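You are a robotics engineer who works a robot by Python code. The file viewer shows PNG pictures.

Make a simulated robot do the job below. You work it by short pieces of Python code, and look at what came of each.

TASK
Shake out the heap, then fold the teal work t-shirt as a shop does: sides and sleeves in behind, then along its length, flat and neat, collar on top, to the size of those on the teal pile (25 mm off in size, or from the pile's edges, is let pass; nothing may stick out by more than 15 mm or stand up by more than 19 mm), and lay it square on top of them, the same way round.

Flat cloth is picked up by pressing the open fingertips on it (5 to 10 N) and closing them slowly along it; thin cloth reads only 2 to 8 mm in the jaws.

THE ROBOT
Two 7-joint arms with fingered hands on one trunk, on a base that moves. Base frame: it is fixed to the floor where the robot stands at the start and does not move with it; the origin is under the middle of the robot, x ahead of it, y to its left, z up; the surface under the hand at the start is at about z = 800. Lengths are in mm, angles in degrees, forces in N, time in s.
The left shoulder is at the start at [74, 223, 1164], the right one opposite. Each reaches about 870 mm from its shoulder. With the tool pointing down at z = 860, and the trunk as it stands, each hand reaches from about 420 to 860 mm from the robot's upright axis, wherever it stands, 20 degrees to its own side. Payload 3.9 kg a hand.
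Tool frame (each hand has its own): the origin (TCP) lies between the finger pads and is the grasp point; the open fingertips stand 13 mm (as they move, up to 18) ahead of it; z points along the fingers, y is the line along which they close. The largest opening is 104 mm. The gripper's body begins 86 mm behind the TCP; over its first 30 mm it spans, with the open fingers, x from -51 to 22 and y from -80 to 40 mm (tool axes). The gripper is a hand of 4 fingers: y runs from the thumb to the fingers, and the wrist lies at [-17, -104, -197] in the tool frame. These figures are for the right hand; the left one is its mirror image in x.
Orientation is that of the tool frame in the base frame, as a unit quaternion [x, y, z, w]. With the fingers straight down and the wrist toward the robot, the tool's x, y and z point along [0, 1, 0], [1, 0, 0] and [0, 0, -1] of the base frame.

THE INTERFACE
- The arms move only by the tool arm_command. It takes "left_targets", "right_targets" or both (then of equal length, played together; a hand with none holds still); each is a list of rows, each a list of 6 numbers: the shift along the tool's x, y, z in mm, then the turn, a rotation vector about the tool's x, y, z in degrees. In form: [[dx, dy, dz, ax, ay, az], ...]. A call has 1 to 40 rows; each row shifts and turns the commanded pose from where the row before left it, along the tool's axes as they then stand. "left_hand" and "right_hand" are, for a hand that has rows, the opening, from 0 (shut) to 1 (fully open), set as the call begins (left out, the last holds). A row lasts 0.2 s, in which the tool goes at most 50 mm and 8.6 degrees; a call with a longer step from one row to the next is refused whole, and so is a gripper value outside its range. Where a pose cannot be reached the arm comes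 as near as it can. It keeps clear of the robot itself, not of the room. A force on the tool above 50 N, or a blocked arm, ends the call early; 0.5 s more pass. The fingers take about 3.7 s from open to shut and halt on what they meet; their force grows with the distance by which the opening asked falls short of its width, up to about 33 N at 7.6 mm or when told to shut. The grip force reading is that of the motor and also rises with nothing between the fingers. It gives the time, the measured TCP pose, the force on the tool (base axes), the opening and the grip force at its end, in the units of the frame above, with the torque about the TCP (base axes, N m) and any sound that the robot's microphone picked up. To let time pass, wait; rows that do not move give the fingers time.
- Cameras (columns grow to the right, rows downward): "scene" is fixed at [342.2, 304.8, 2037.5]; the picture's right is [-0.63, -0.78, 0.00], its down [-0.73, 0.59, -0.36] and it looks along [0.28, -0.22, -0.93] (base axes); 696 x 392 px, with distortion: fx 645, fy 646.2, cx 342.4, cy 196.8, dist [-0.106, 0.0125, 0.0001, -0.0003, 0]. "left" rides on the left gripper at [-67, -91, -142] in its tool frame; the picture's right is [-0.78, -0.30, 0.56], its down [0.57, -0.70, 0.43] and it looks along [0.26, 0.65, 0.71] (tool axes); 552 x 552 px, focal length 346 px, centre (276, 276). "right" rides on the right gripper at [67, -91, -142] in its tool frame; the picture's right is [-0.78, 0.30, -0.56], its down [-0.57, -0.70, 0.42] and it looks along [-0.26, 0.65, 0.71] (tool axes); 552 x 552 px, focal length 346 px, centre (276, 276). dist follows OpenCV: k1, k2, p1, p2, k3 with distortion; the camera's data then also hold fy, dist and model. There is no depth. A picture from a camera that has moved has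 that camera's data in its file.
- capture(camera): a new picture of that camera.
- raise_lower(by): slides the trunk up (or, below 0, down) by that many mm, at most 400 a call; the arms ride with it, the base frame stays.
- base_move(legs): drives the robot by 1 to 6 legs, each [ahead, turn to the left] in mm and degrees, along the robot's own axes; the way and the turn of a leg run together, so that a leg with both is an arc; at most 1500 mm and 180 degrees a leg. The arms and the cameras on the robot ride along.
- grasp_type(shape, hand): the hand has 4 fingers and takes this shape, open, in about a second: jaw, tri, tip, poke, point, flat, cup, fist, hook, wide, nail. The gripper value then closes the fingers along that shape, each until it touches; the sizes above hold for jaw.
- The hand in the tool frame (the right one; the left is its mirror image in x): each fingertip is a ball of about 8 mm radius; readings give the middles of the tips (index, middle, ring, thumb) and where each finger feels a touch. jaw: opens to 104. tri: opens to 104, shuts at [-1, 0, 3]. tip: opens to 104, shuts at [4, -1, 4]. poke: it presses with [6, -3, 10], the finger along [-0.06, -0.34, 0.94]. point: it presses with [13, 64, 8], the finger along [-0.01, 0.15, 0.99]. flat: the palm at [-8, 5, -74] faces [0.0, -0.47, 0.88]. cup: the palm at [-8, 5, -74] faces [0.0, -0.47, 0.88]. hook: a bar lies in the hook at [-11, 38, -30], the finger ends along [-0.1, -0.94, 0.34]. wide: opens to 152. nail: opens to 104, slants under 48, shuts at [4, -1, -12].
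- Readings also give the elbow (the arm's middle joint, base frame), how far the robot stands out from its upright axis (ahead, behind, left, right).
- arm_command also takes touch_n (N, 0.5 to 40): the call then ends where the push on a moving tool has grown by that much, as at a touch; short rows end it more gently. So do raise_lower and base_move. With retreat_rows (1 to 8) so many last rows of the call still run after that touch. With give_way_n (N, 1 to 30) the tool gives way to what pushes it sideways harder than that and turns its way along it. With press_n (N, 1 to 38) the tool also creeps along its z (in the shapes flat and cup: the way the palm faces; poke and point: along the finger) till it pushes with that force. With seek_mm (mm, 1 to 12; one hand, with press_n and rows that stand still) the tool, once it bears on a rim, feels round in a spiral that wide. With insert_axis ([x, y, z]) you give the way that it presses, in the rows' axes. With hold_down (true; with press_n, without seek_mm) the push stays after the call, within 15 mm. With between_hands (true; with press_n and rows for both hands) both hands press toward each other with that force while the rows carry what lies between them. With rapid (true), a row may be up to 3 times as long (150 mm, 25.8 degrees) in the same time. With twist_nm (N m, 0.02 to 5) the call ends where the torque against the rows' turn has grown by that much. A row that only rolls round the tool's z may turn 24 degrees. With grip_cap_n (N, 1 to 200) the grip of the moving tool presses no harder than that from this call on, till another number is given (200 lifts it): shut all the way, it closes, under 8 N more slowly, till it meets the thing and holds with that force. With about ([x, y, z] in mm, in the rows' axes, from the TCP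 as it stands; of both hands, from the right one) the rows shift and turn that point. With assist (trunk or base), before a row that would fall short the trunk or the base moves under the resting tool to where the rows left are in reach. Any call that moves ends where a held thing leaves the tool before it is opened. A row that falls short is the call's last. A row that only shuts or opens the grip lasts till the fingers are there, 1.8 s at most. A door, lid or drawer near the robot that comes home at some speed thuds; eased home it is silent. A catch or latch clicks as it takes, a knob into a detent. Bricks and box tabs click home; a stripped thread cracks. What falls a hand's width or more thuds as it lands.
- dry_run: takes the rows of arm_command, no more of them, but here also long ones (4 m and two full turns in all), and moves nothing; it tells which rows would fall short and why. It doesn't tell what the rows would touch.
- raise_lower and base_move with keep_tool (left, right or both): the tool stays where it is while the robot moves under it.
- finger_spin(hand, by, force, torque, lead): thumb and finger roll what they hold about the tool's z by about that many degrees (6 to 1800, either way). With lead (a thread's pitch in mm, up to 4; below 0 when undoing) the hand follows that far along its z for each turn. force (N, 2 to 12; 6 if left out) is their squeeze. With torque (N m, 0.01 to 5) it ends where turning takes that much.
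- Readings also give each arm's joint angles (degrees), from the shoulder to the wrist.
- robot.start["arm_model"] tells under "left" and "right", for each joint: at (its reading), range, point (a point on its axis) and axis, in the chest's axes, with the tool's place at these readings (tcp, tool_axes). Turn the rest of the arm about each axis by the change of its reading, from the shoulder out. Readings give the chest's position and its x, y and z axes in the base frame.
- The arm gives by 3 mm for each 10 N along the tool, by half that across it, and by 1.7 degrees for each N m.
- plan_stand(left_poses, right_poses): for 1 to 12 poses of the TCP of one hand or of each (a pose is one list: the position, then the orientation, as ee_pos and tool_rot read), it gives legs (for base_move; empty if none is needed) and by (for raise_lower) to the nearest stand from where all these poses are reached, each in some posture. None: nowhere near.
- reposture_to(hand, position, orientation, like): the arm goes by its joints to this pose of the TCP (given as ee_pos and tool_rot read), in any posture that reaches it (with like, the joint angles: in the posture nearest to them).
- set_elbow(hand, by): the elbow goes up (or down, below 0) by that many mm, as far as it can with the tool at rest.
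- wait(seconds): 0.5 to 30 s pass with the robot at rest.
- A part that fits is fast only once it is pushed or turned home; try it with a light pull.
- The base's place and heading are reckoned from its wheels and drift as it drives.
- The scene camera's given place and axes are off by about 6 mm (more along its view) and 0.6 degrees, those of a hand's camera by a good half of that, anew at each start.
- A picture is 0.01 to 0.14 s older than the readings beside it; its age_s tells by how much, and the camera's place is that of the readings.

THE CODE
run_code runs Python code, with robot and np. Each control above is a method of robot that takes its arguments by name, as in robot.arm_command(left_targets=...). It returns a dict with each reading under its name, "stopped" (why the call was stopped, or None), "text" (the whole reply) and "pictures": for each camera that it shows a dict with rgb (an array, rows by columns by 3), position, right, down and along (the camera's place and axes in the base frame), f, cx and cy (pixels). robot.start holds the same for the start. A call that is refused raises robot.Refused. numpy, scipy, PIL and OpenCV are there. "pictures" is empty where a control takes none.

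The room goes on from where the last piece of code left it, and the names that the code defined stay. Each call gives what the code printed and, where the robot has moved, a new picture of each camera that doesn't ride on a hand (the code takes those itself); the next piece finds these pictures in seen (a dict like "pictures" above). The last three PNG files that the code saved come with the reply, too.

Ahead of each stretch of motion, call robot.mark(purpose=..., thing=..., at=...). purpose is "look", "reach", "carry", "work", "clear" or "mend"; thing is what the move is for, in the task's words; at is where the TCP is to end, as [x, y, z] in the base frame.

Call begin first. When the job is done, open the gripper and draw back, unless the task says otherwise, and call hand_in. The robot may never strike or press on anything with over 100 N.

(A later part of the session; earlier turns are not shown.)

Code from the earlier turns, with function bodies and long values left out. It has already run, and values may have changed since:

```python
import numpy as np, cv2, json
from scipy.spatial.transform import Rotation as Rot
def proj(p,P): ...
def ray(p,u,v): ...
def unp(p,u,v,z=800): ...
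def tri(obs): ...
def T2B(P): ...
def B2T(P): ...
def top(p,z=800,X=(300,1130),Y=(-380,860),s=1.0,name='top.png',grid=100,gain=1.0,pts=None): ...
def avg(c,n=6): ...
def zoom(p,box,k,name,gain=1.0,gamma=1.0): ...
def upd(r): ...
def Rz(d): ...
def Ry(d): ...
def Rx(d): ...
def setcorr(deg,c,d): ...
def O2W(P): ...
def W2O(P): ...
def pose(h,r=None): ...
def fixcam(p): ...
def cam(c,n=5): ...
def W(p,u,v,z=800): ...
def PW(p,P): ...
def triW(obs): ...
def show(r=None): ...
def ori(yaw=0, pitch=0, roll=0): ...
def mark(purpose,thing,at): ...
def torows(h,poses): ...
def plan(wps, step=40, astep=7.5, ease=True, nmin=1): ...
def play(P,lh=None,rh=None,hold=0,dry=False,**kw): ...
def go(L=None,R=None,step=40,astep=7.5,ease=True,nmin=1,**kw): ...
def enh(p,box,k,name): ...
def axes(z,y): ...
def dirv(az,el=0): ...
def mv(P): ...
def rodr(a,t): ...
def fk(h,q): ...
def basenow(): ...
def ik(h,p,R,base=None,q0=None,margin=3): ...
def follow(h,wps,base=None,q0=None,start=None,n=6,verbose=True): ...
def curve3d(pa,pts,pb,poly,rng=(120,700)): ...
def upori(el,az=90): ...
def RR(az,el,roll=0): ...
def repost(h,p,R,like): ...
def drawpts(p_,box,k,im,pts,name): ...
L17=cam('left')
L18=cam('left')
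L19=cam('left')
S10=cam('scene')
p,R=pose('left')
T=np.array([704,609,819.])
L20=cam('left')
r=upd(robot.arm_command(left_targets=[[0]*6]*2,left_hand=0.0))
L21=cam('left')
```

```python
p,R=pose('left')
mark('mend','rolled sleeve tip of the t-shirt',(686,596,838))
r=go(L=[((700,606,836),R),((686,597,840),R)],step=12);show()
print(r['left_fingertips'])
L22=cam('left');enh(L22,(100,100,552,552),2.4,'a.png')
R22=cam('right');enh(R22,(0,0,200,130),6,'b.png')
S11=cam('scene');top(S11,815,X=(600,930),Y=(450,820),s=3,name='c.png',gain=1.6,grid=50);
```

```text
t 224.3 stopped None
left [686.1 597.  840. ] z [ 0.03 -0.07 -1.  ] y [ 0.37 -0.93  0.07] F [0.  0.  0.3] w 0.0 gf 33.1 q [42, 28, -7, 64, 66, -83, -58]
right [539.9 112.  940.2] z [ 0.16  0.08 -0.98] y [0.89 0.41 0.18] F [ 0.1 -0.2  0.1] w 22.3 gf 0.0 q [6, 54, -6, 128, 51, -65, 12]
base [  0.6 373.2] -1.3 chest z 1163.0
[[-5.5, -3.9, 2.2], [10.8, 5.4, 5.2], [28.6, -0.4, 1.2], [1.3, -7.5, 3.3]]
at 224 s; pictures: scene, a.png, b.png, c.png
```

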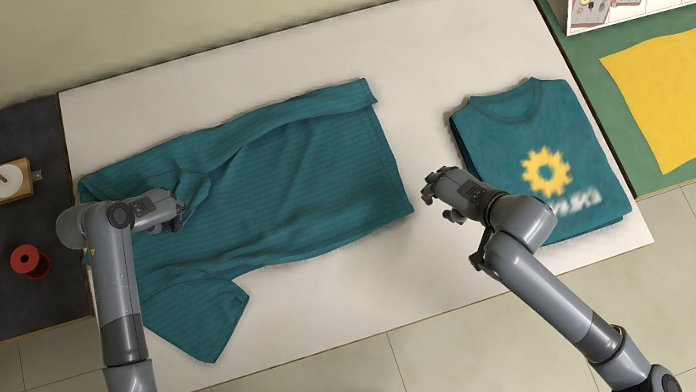

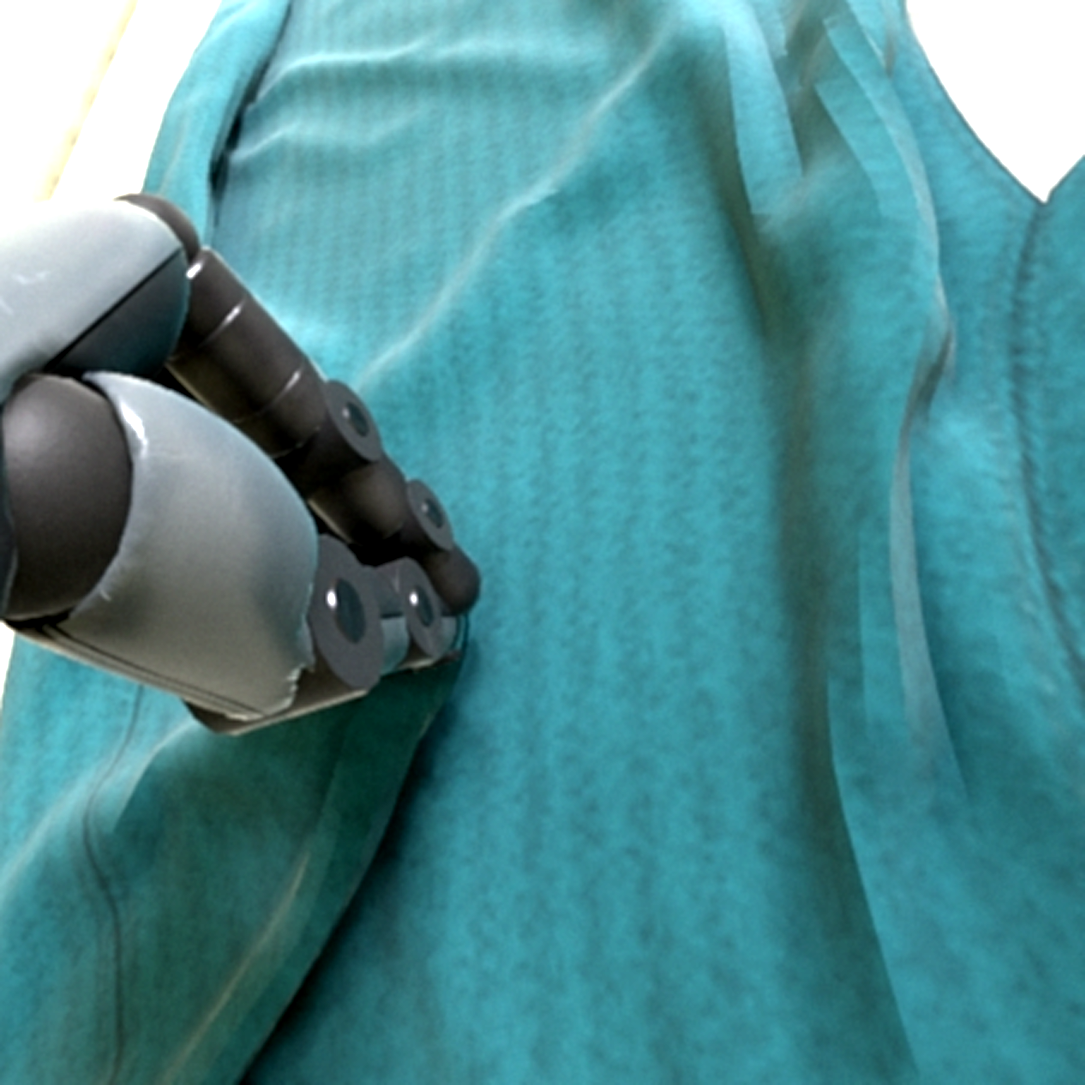

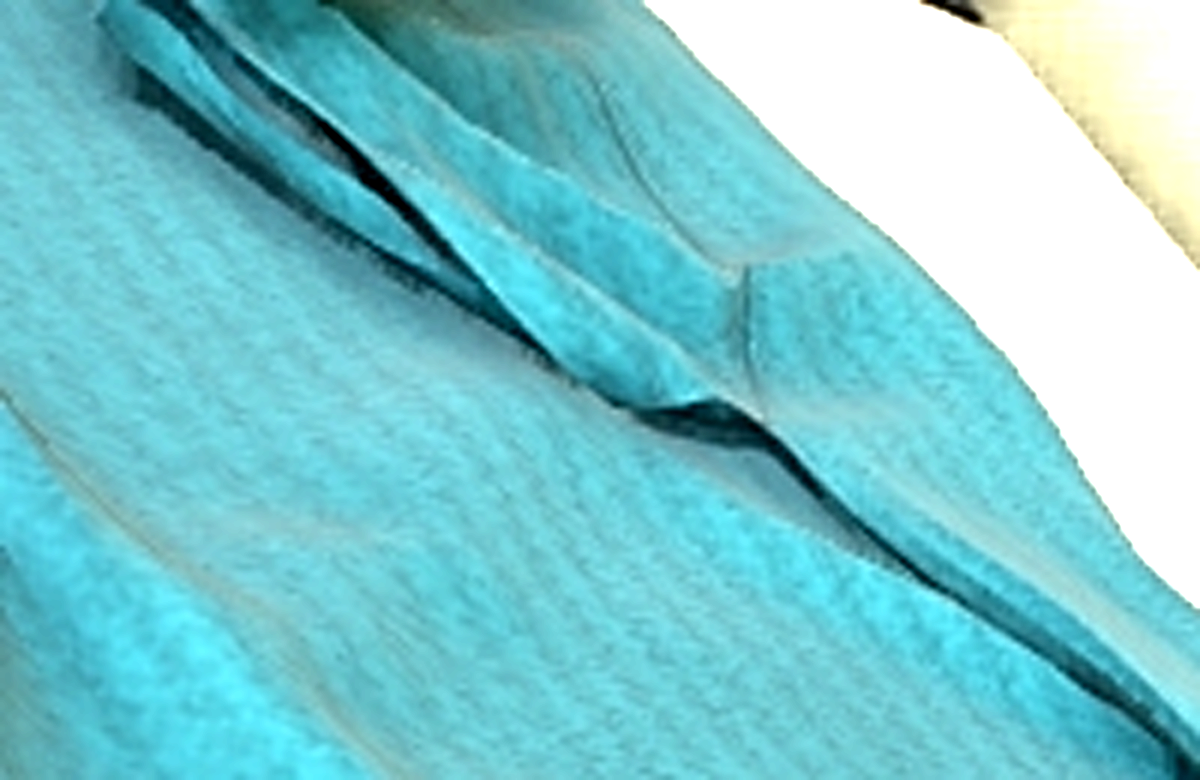

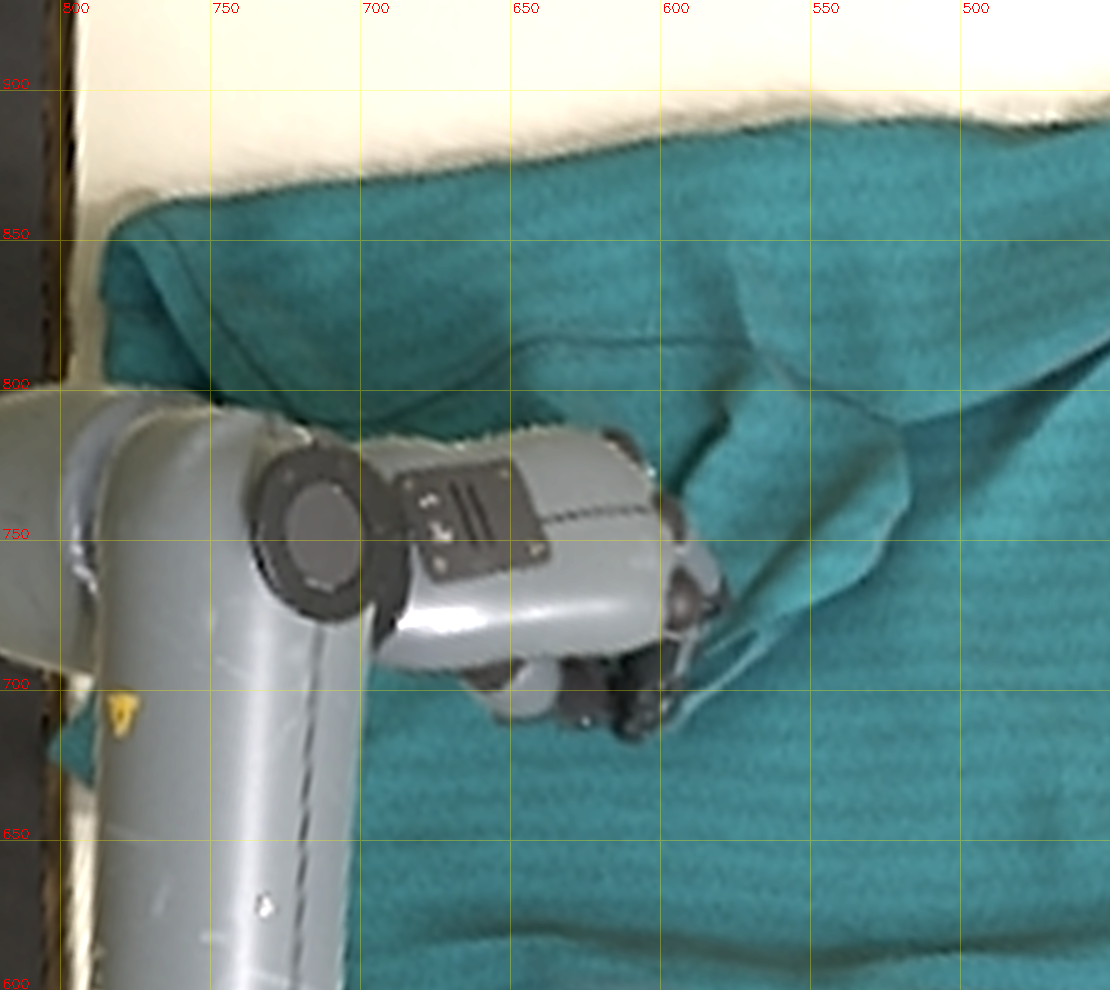

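```python
def rr(yaw,tilt,az=0):
    # fingers-down pose at this yaw, fingers then tipped toward azimuth az by tilt
    ax=np.cross([0,0,-1.],dirv(az));return Rot.from_rotvec(np.radians(tilt)*ax).as_matrix()@ori(yaw,0)
wps=[((740,615,915),rr(-62,15)),((820,632,968),rr(-52,35)),((875,642,978),rr(-45,48)),((880,642,955),rr(-45,48)),((810,638,905),rr(-52,33)),((750,634,860),rr(-62,15)),((722,632,830),rr(-68,4))]
follow('left',wps)
d=play(plan({'left':wps},step=25),dry=True)
top(S11,805,X=(520,960),Y=(100,830),s=1.6,name='c.png',gain=1.5,grid=50);
```

```text
left [740. 615. 915.] err 0/0 [ 45  30  -6  69  61 -75 -55] elb [ 313.  700. 1017.] wr [ 656.  715. 1096.]
left [820. 632. 968.] err 0/0 [ 48  28  -2  64  58 -55 -61] elb [ 323.  688. 1024.] wr [ 665.  725. 1100.]
left [875. 642. 978.] err 0/0 [ 53  25   2  51  65 -39 -77] elb [ 341.  668. 1041.] wr [ 687.  728. 1064.]
left [880. 642. 955.] err 0/0 [ 55  24   3  44  70 -37 -84] elb [ 346.  663. 1048.] wr [ 692.  728. 1040.]
left [810. 638. 905.] err 0/0 [ 44  27  -2  61  59 -52 -65] elb [ 312.  686. 1007.] wr [ 660.  731. 1042.]
left [750. 634. 860.] err 0/0 [ 46  29  -6  58  63 -70 -64] elb [ 317.  694. 1018.] wr [ 666.  734. 1041.]
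left [722. 632. 830.] err 0/0 [ 52  29 -10  45  66 -78 -69] elb [ 337.  681. 1042.] wr [ 685.  735. 1025.]
every row is in reach
left fingertips at the last pose, as now bent (base frame): [[914.0, 343.0, 827.0], [932.0, 334.0, 826.0], [949.0, 340.0, 831.0], [922.0, 347.0, 827.0]]
at 224 s; pictures: scene, c.png
```

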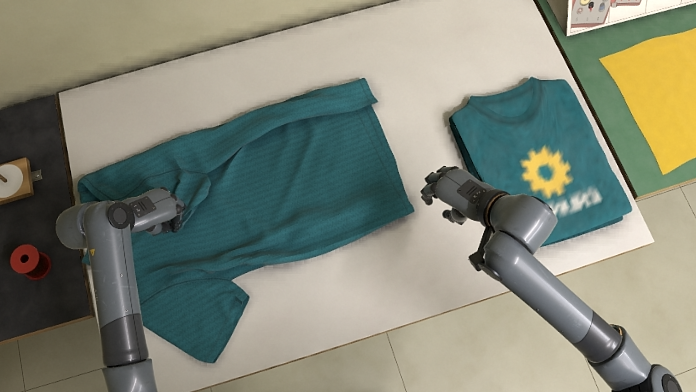

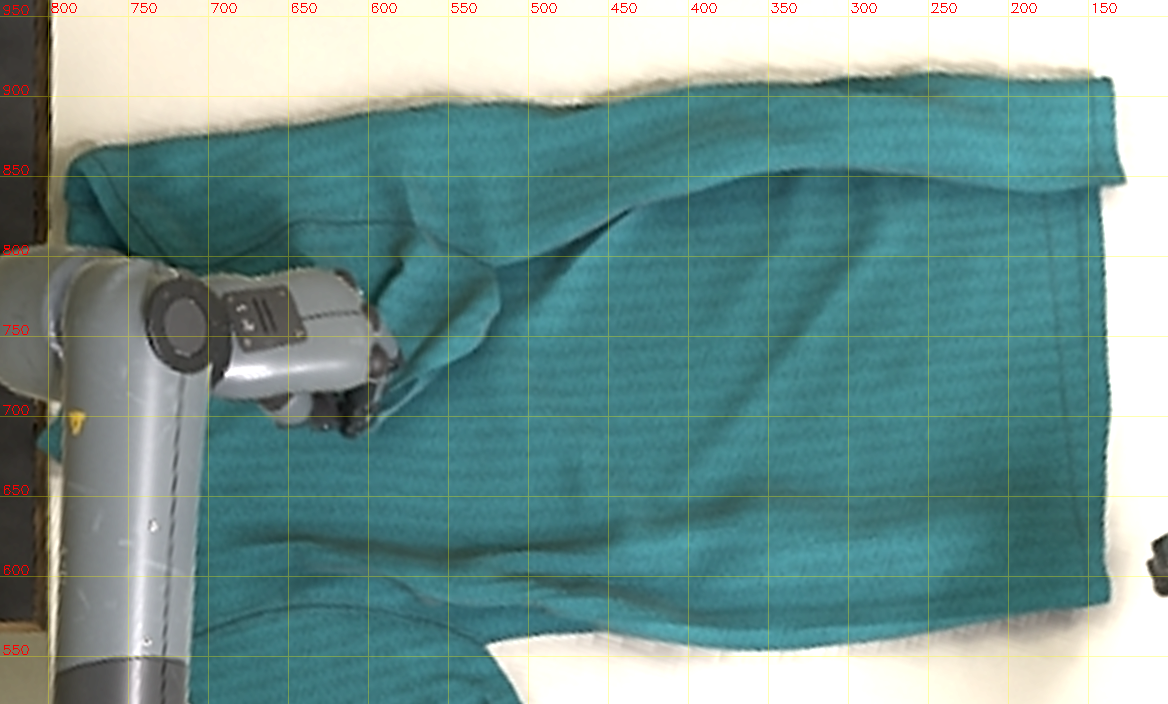

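```python
mark('mend','far side fold of the t-shirt',(878,642,962))
r=go(L=[((745,617,912),rr(-62,15)),((820,634,962),rr(-52,35)),((878,644,968),rr(-45,48))],step=28);show()
L23=cam('left');enh(L23,(0,0,552,552),2,'a.png')
R23=cam('right');enh(R23,(0,0,330,300),3.4,'b.png')
S12=cam('scene');top(S12,805,X=(520,1050),Y=(100,830),s=1.6,name='c.png',gain=1.5,grid=50);
```

```text
t 226.9 stopped None
left [878.2 643.7 968. ] z [ 0.74  0.01 -0.67] y [ 0.48 -0.7   0.52] F [-0.1 -0.4  0.8] w 0.0 gf 33.4 q [54, 25, 2, 48, 67, -38, -79]
right [539.9 112.1 940.1] z [ 0.16  0.08 -0.98] y [0.89 0.41 0.18] F [ 0.1 -0.2  0.5] w 22.3 gf 0.0 q [6, 54, -6, 128, 51, -65, 12]
base [  0.6 373.2] -1.3 chest z 1162.9
at 227 s; pictures: scene, a.png, b.png, c.png
```

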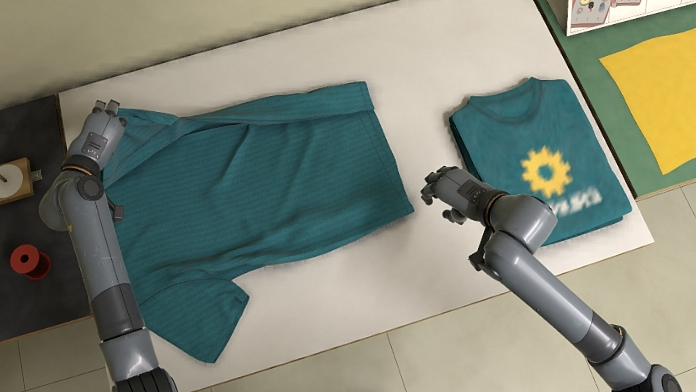

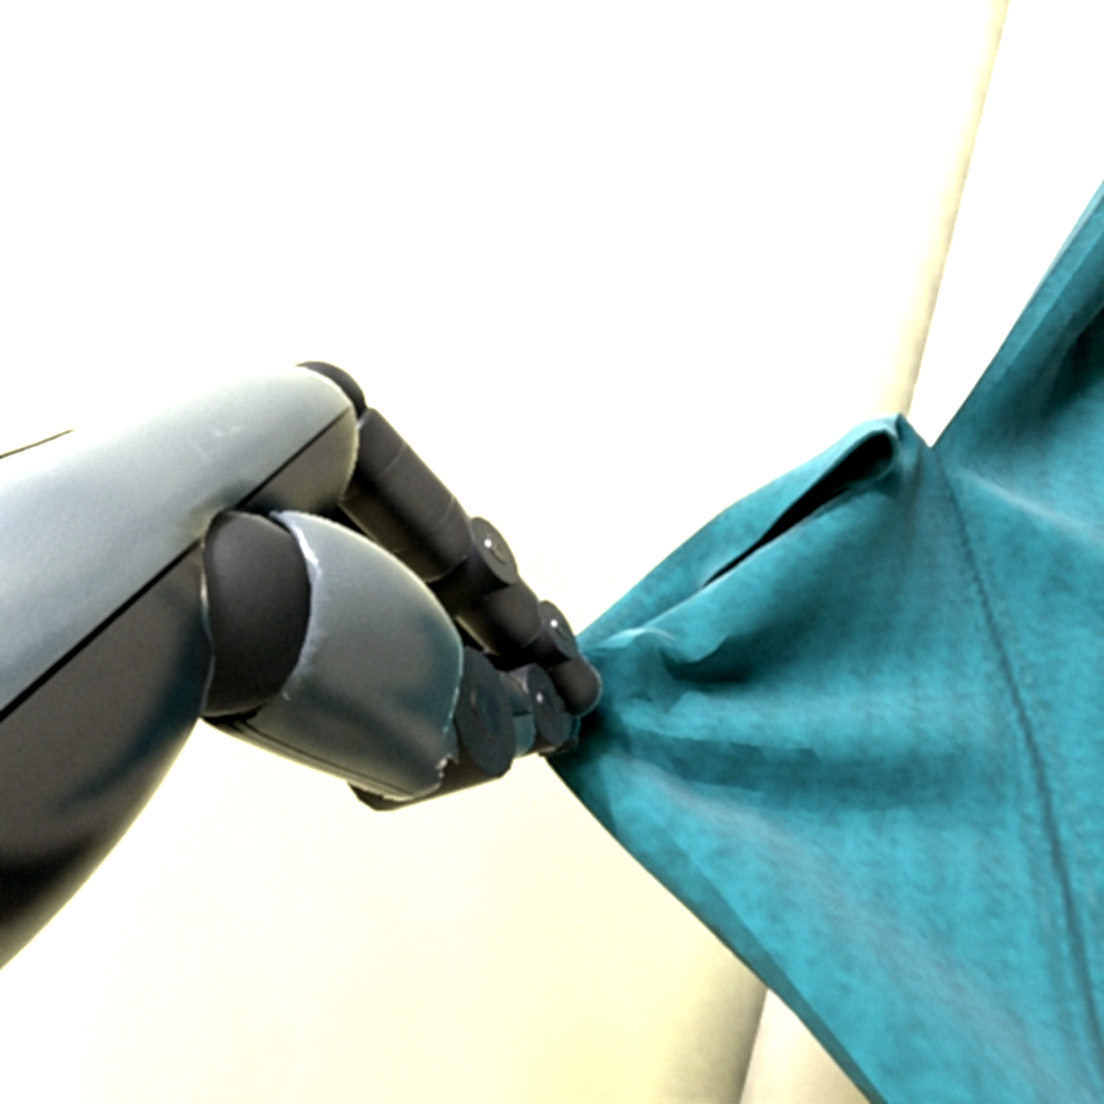

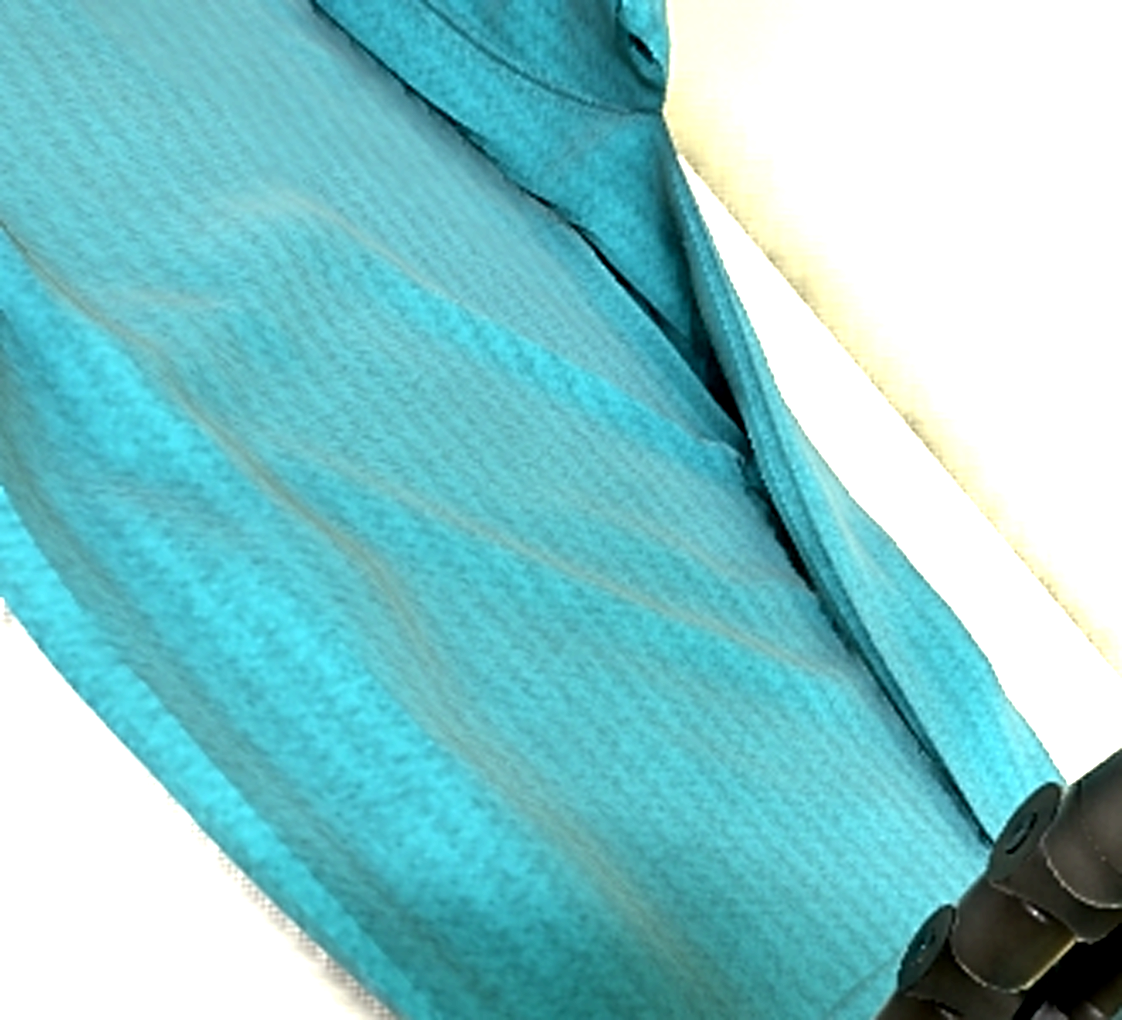

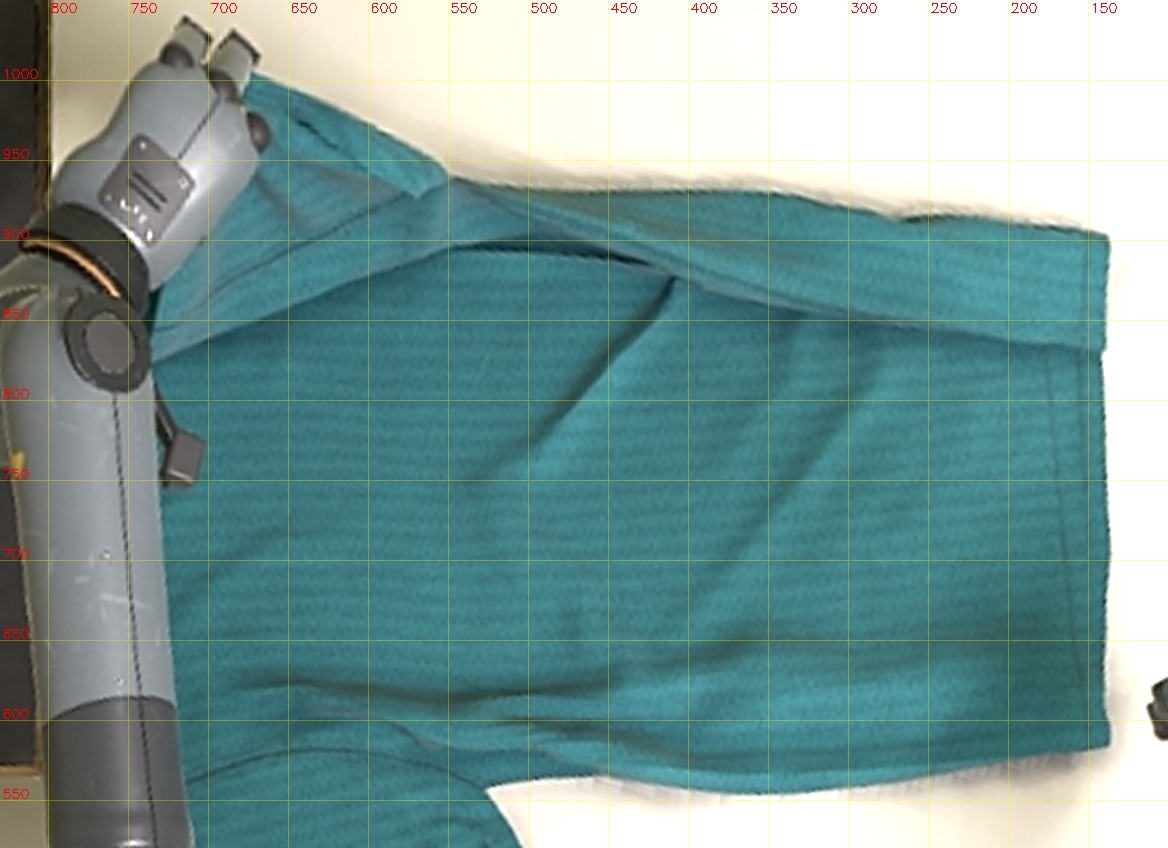

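```python
for T,Rr in [((930,636,968),rr(-42,60)),((945,636,960),rr(-40,68)),((960,636,950),rr(-40,72))]:
    follow('left',[(T,Rr)])
d=play(plan({'left':[((940,636,964),rr(-41,65))]},step=25),dry=True)
print(PW(R23,np.array([868,730,805.])),PW(R23,np.array([825,730,815.])))
zoom(S12,(60,80,260,240),5,'a.png',gain=1.7);
```

```text
left [930. 636. 968.] err 22/22 [  70   23   19   15   93  -32 -128] elb [ 366.  640. 1086.] wr [ 707.  701. 1014.]
left [945. 636. 960.] err 41/41 [  69   21   37   14   92  -35 -145] elb [ 365.  629. 1077.] wr [702. 687. 990.]
left [960. 636. 950.] err 61/61 [  68   19   43   16   92  -35 -151] elb [ 363.  621. 1070.] wr [700. 677. 981.]
left hand would fall short: row 2, 3, 4 (row 2: the arm is stretched; short by 5.0 mm and 1.0 degrees; no clear posture reaches the last pose from here; it does with the base 100.0 mm ahead and 0.0 to the left; with assist the robot looks for a place from which the rows are in reach)
left fingertips at the last pose, as now bent (base frame): [[1123.0, 264.0, 957.0], [1136.0, 265.0, 974.0], [1141.0, 283.0, 981.0], [1128.0, 273.0, 961.0]]
[ 91.91218872 -11.48340678] [ 67.81650858 -28.06830975]
at 227 s; pictures: scene, a.png
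```

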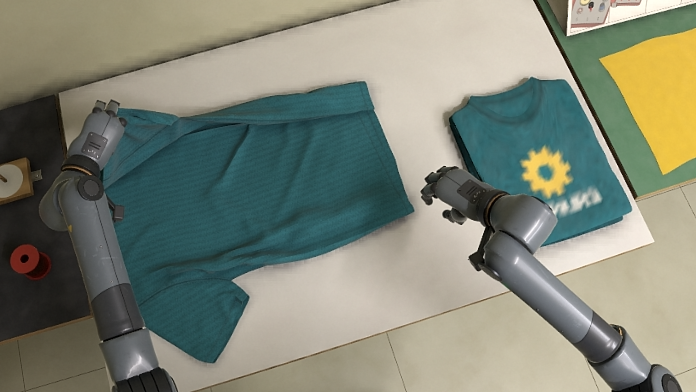

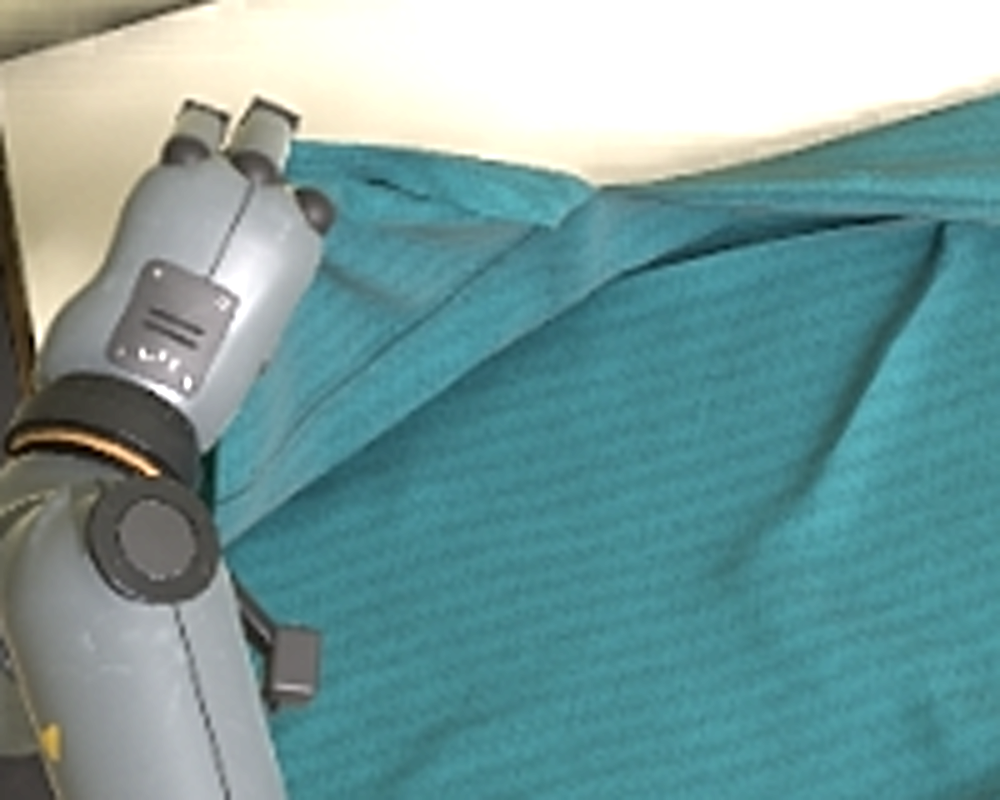

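```python
wps=[((908,624,994),rr(-24,55)),((912,632,962),rr(-24,55))]
follow('left',wps)
P=plan({'left':wps},step=16)
d=play(P,dry=True)
if 'every row' in d['text']:
    mark('mend','far side fold of the t-shirt',wps[-1][0])
    r=play(P);show()
    R24=cam('right');enh(R24,(0,0,330,300),3.4,'b.png')
    S13=cam('scene');top(S13,805,X=(520,1050),Y=(100,830),s=1.6,name='c.png',gain=1.5,grid=50)
    L24=cam('left');enh(L24,(0,0,552,552),2,'a.png')
```

```text
left [908. 624. 994.] err 0/0 [ 55  17   7  46  62 -19 -69] elb [ 347.  632. 1038.] wr [ 696.  682. 1034.]
left [912. 632. 962.] err 0/0 [ 58  19  10  36  82 -20 -91] elb [ 355.  637. 1055.] wr [ 700.  690. 1002.]
every row is in reach
left fingertips at the last pose, as now bent (base frame): [[1095.0, 269.0, 956.0], [1111.0, 274.0, 968.0], [1114.0, 294.0, 971.0], [1099.0, 279.0, 957.0]]
t 229.2 stopped None
left [911.5 632.3 961.5] z [ 0.82 -0.01 -0.57] y [ 0.52 -0.41  0.75] F [-0.  -0.2  0.7] w 0.0 gf 33.3 q [58, 20, 10, 37, 82, -20, -91]
right [540.  112.2 940.1] z [ 0.16  0.08 -0.98] y [0.89 0.41 0.18] F [ 0.1 -0.2  0.6] w 22.3 gf 0.0 q [6, 54, -6, 128, 51, -65, 12]
base [  0.6 373.2] -1.3 chest z 1163.0
at 230 s; pictures: scene, b.png, c.png, a.png
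```

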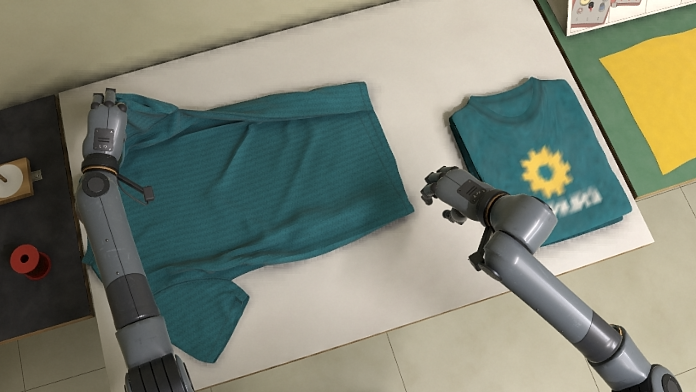

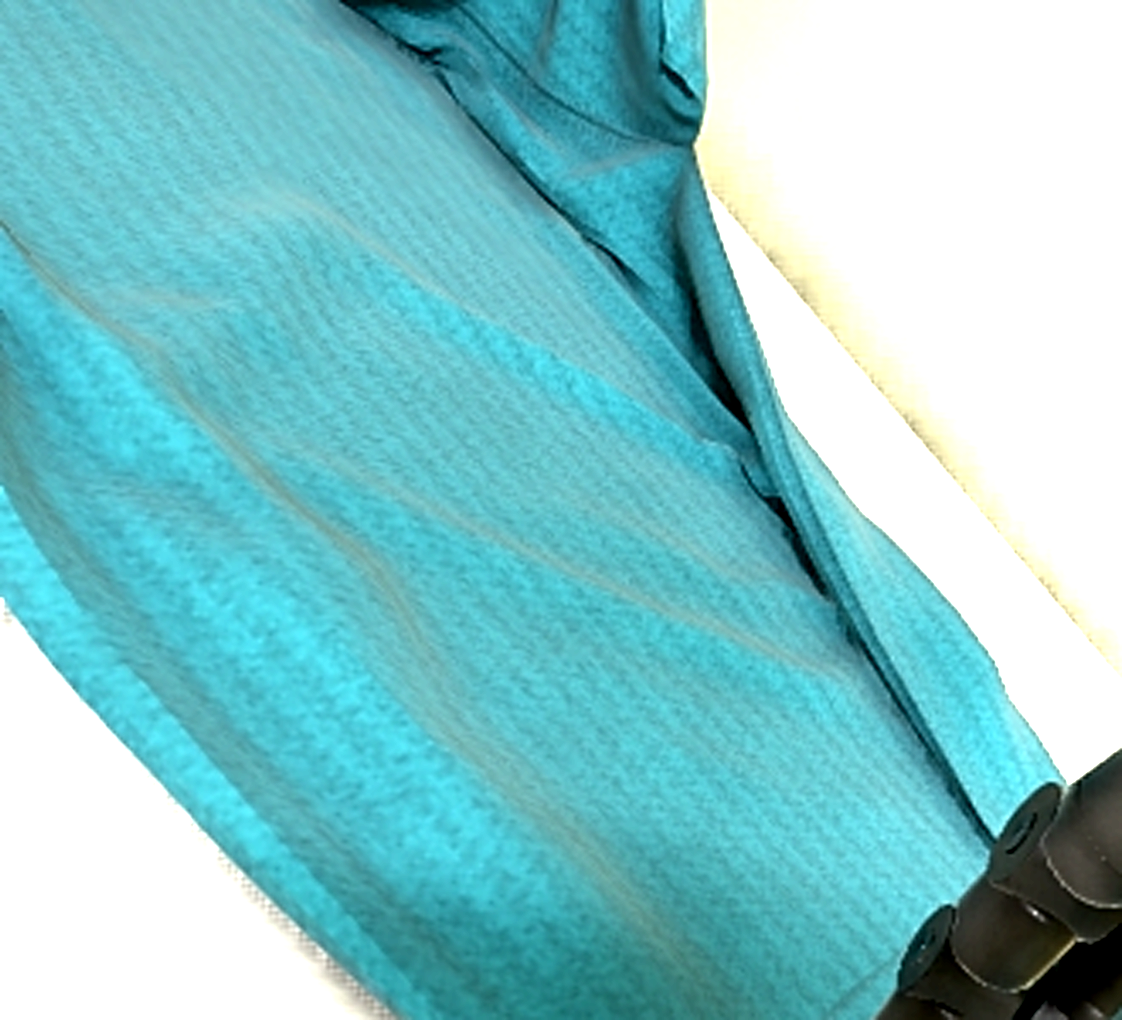

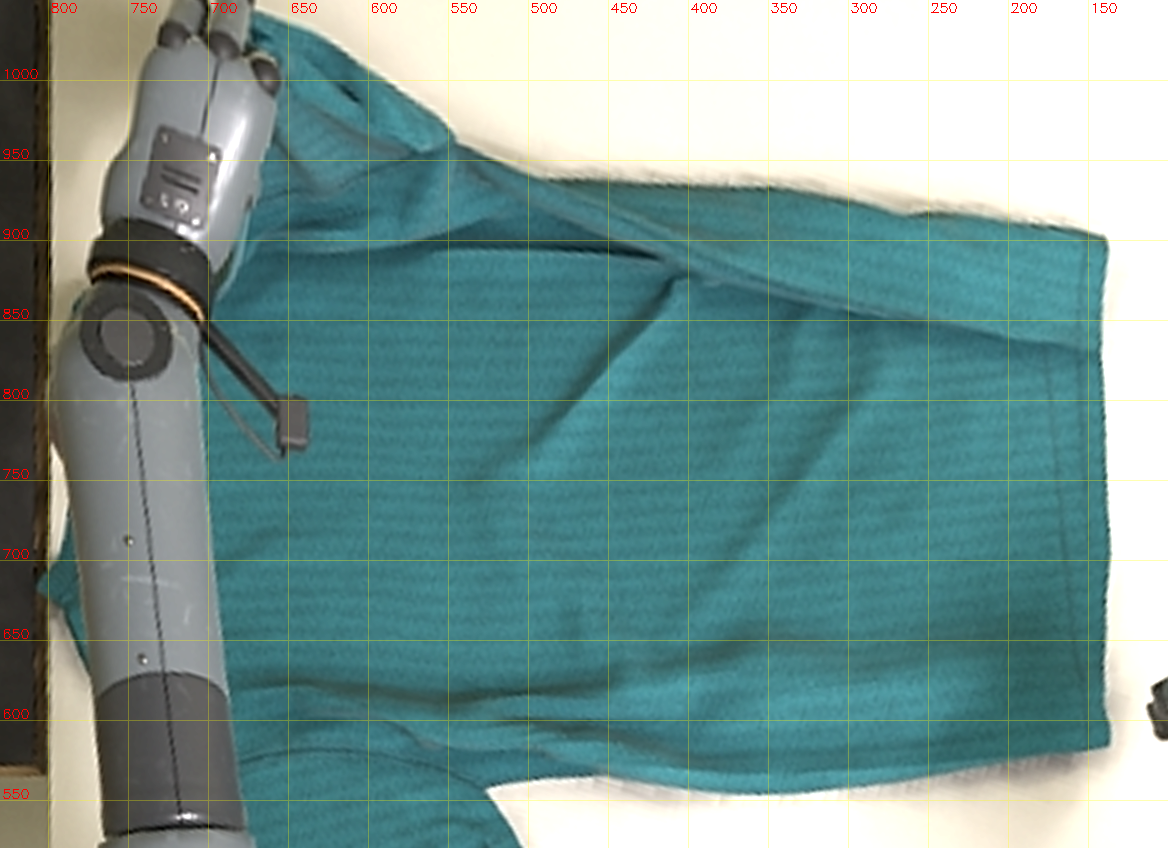

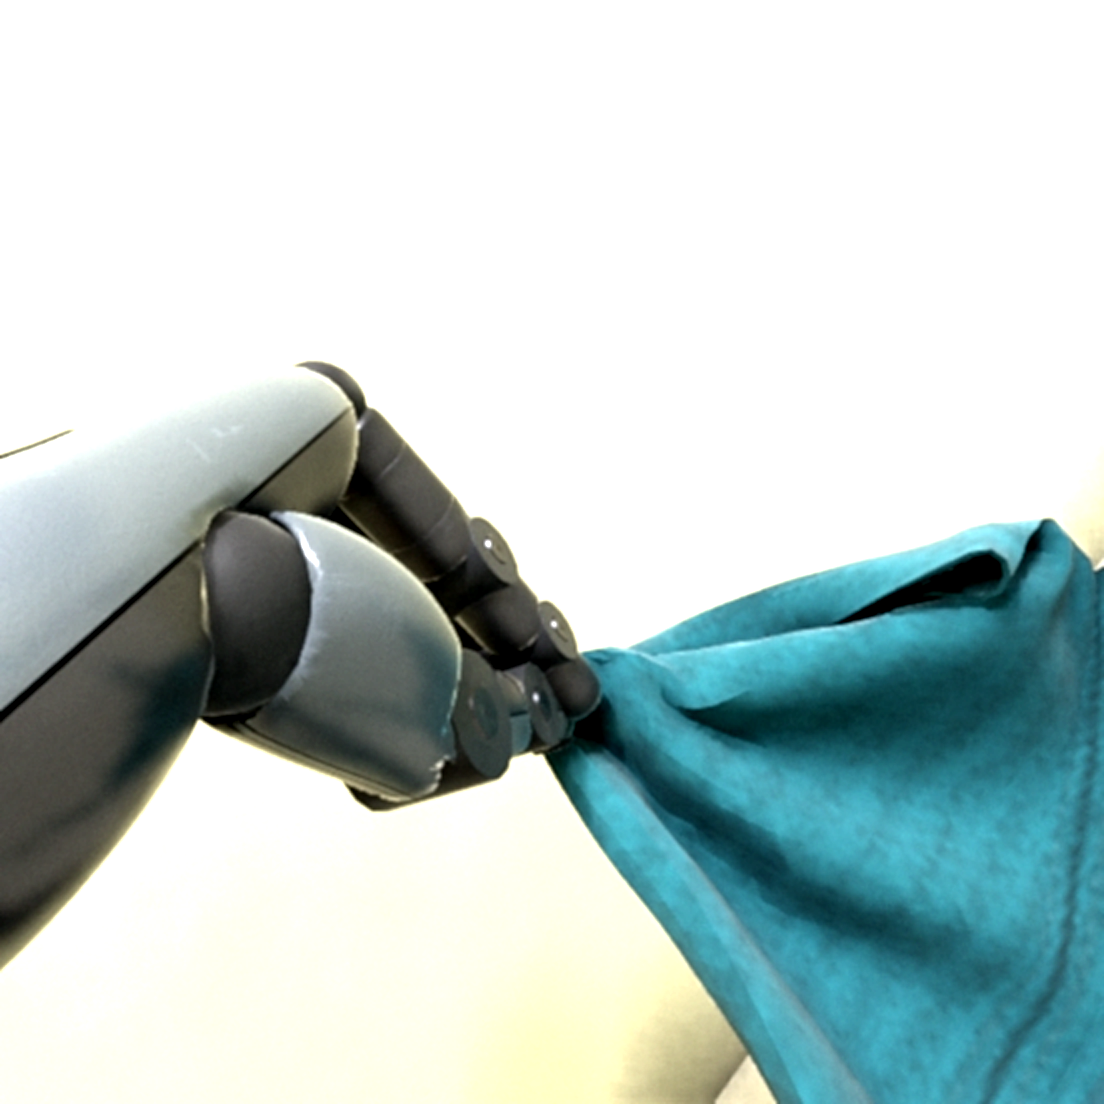

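```python
wps=[((868,632,958),rr(-36,46)),((805,631,928),rr(-50,32)),((755,630,886),rr(-60,17)),((726,630,850),rr(-66,7))]
P=plan({'left':wps},step=24)
d=play(P,dry=True)
if 'every row' in d['text']:
    mark('work','far side fold of the t-shirt',wps[-1][0])
    r=play(P);show()
    R24=cam('right');enh(R24,(0,0,330,300),3.4,'b.png')
    S13=cam('scene');top(S13,808,X=(520,1000),Y=(100,830),s=1.6,name='c.png',gain=1.5,grid=50)
    L24=cam('left');enh(L24,(0,0,552,552),2,'a.png')
```

```text
every row is in reach
left fingertips at the last pose, as now bent (base frame): [[917.0, 339.0, 848.0], [935.0, 326.0, 846.0], [952.0, 337.0, 852.0], [927.0, 341.0, 848.0]]
t 232.4 stopped None
left [726.  628.3 849.7] z [ 0.13 -0.   -0.99] y [ 0.41 -0.91  0.05] F [-0.2  0.   0.1] w 0.0 gf 32.7 q [48, 32, -12, 56, 68, -76, -62]
right [539.8 112.1 940.2] z [ 0.16  0.08 -0.98] y [0.89 0.41 0.18] F [-0.1 -0.4  0.3] w 22.3 gf 0.0 q [6, 54, -6, 128, 51, -65, 12]
base [  0.6 373.2] -1.3 chest z 1162.9
at 233 s; pictures: scene, b.png, c.png, a.png
```

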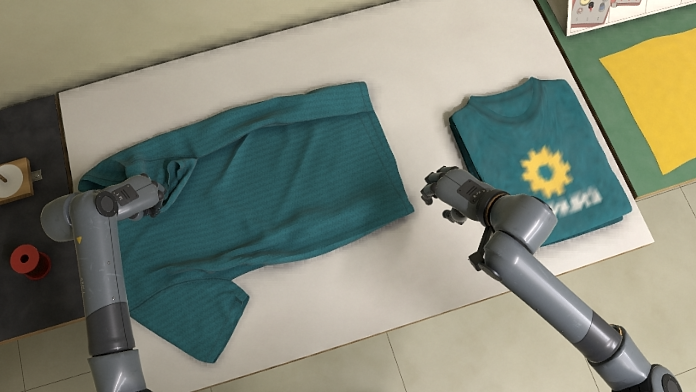

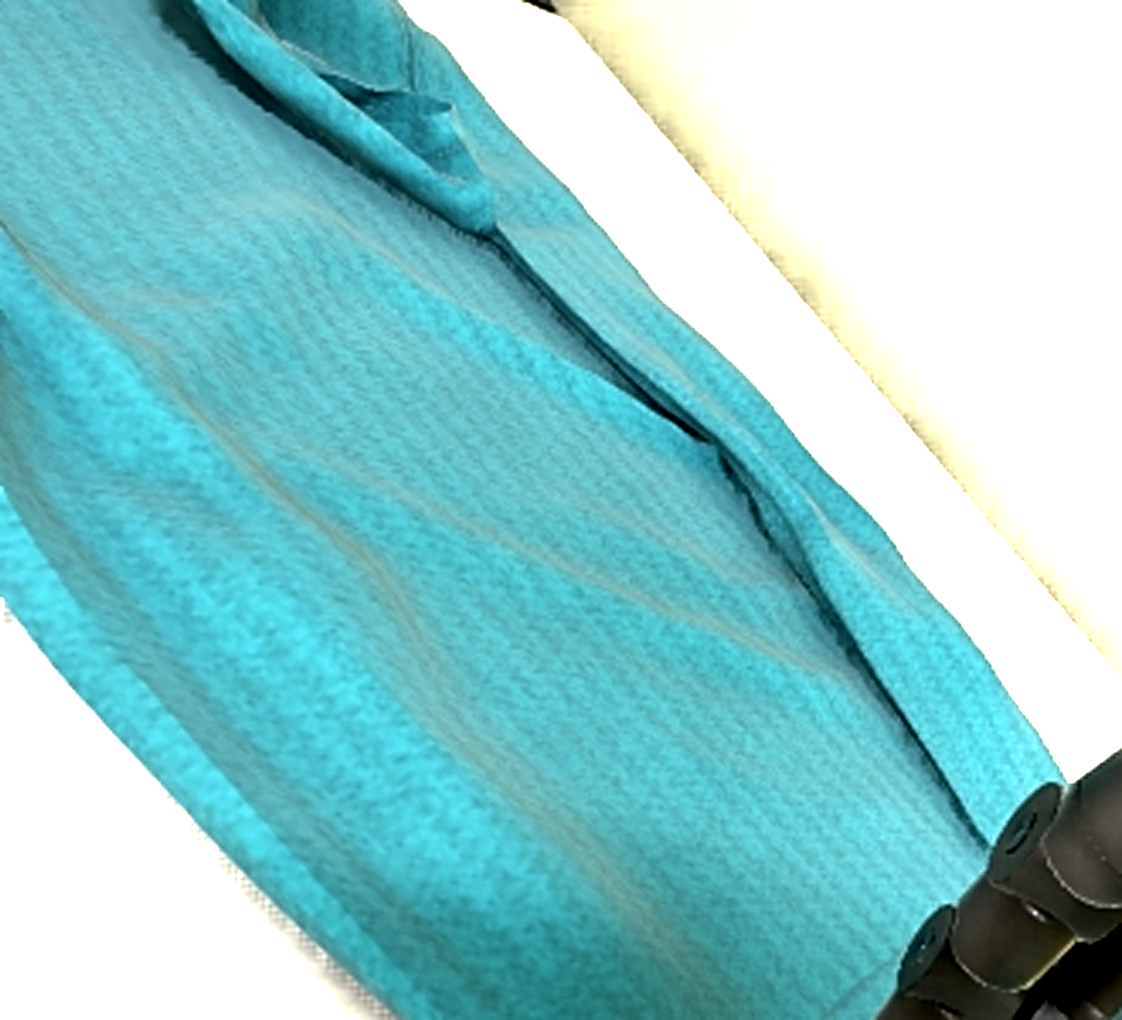

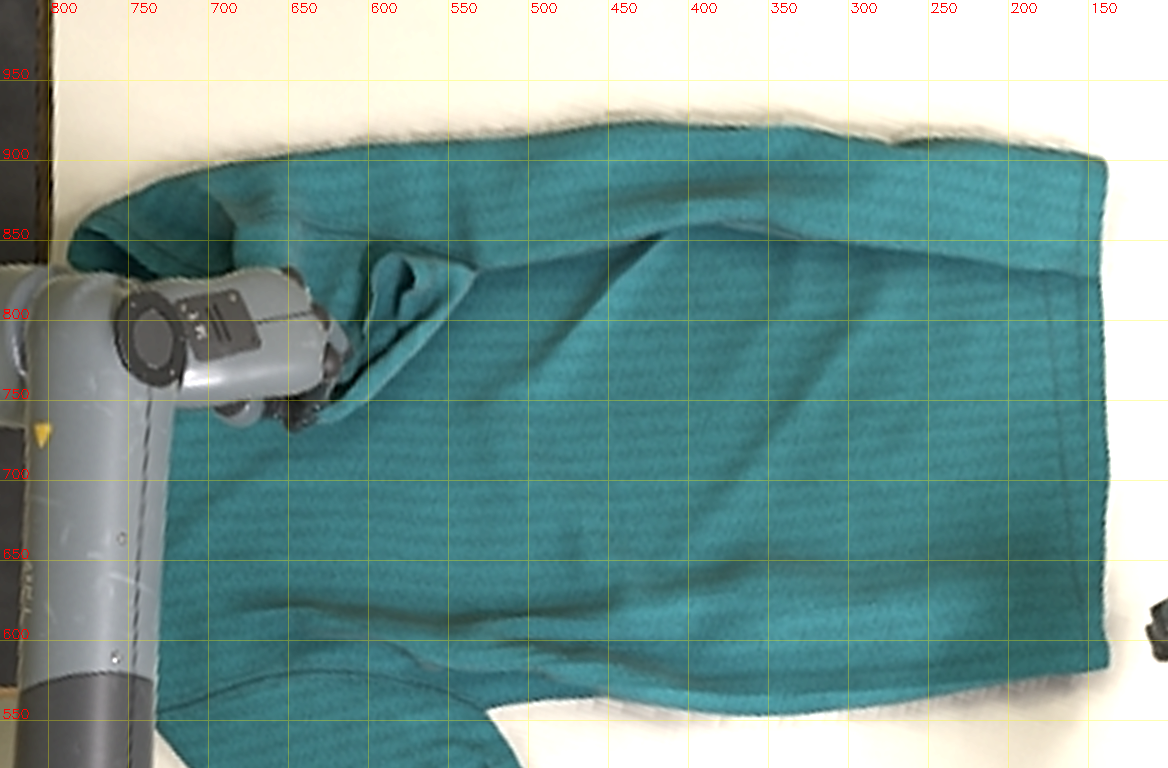

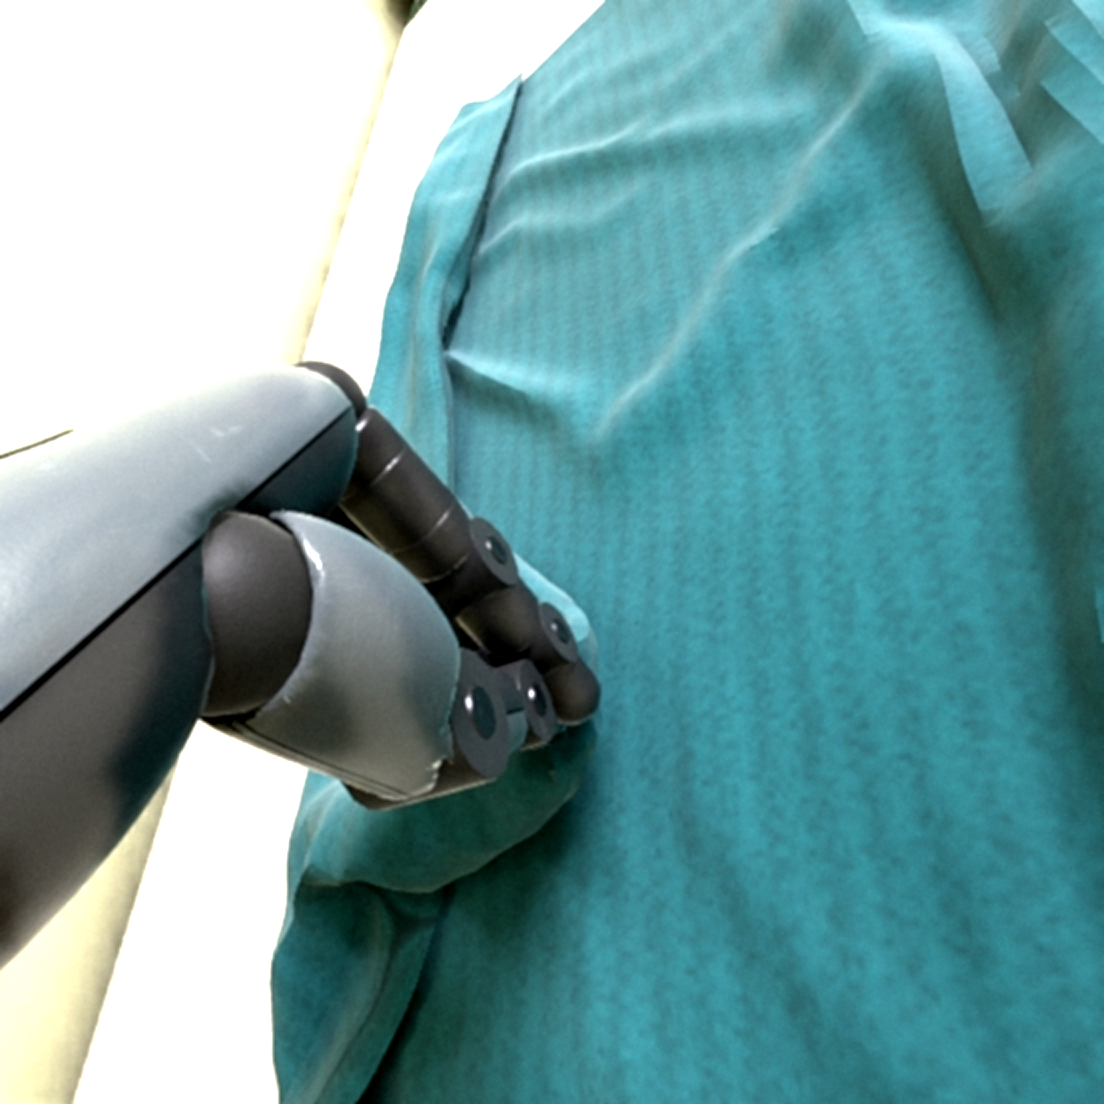

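```python
mark('work','far side fold of the t-shirt',(704,614,840))
r=go(L=[((704,614,840),rr(-70,3))],step=10);show()
R24=cam('right');enh(R24,(0,0,220,160),5,'b.png')
S13=cam('scene');top(S13,812,X=(660,960),Y=(430,830),s=2.8,name='c.png',gain=1.6,grid=50)
L24=cam('left');enh(L24,(100,200,452,552),3,'a.png');
```

```text
t 233.9 stopped None
left [704.7 613.9 840.5] z [ 0.05 -0.   -1.  ] y [ 0.35 -0.94  0.02] F [0.1 0.2 0.5] w 0.0 gf 32.8 q [48, 31, -13, 57, 70, -80, -62]
right [539.9 111.9 940.1] z [ 0.16  0.08 -0.98] y [0.89 0.41 0.18] F [-0.3 -0.1  0.1] w 22.3 gf 0.0 q [6, 54, -6, 128, 51, -65, 12]
base [  0.6 373.2] -1.3 chest z 1162.9
at 234 s; pictures: scene, b.png, c.png, a.png
```

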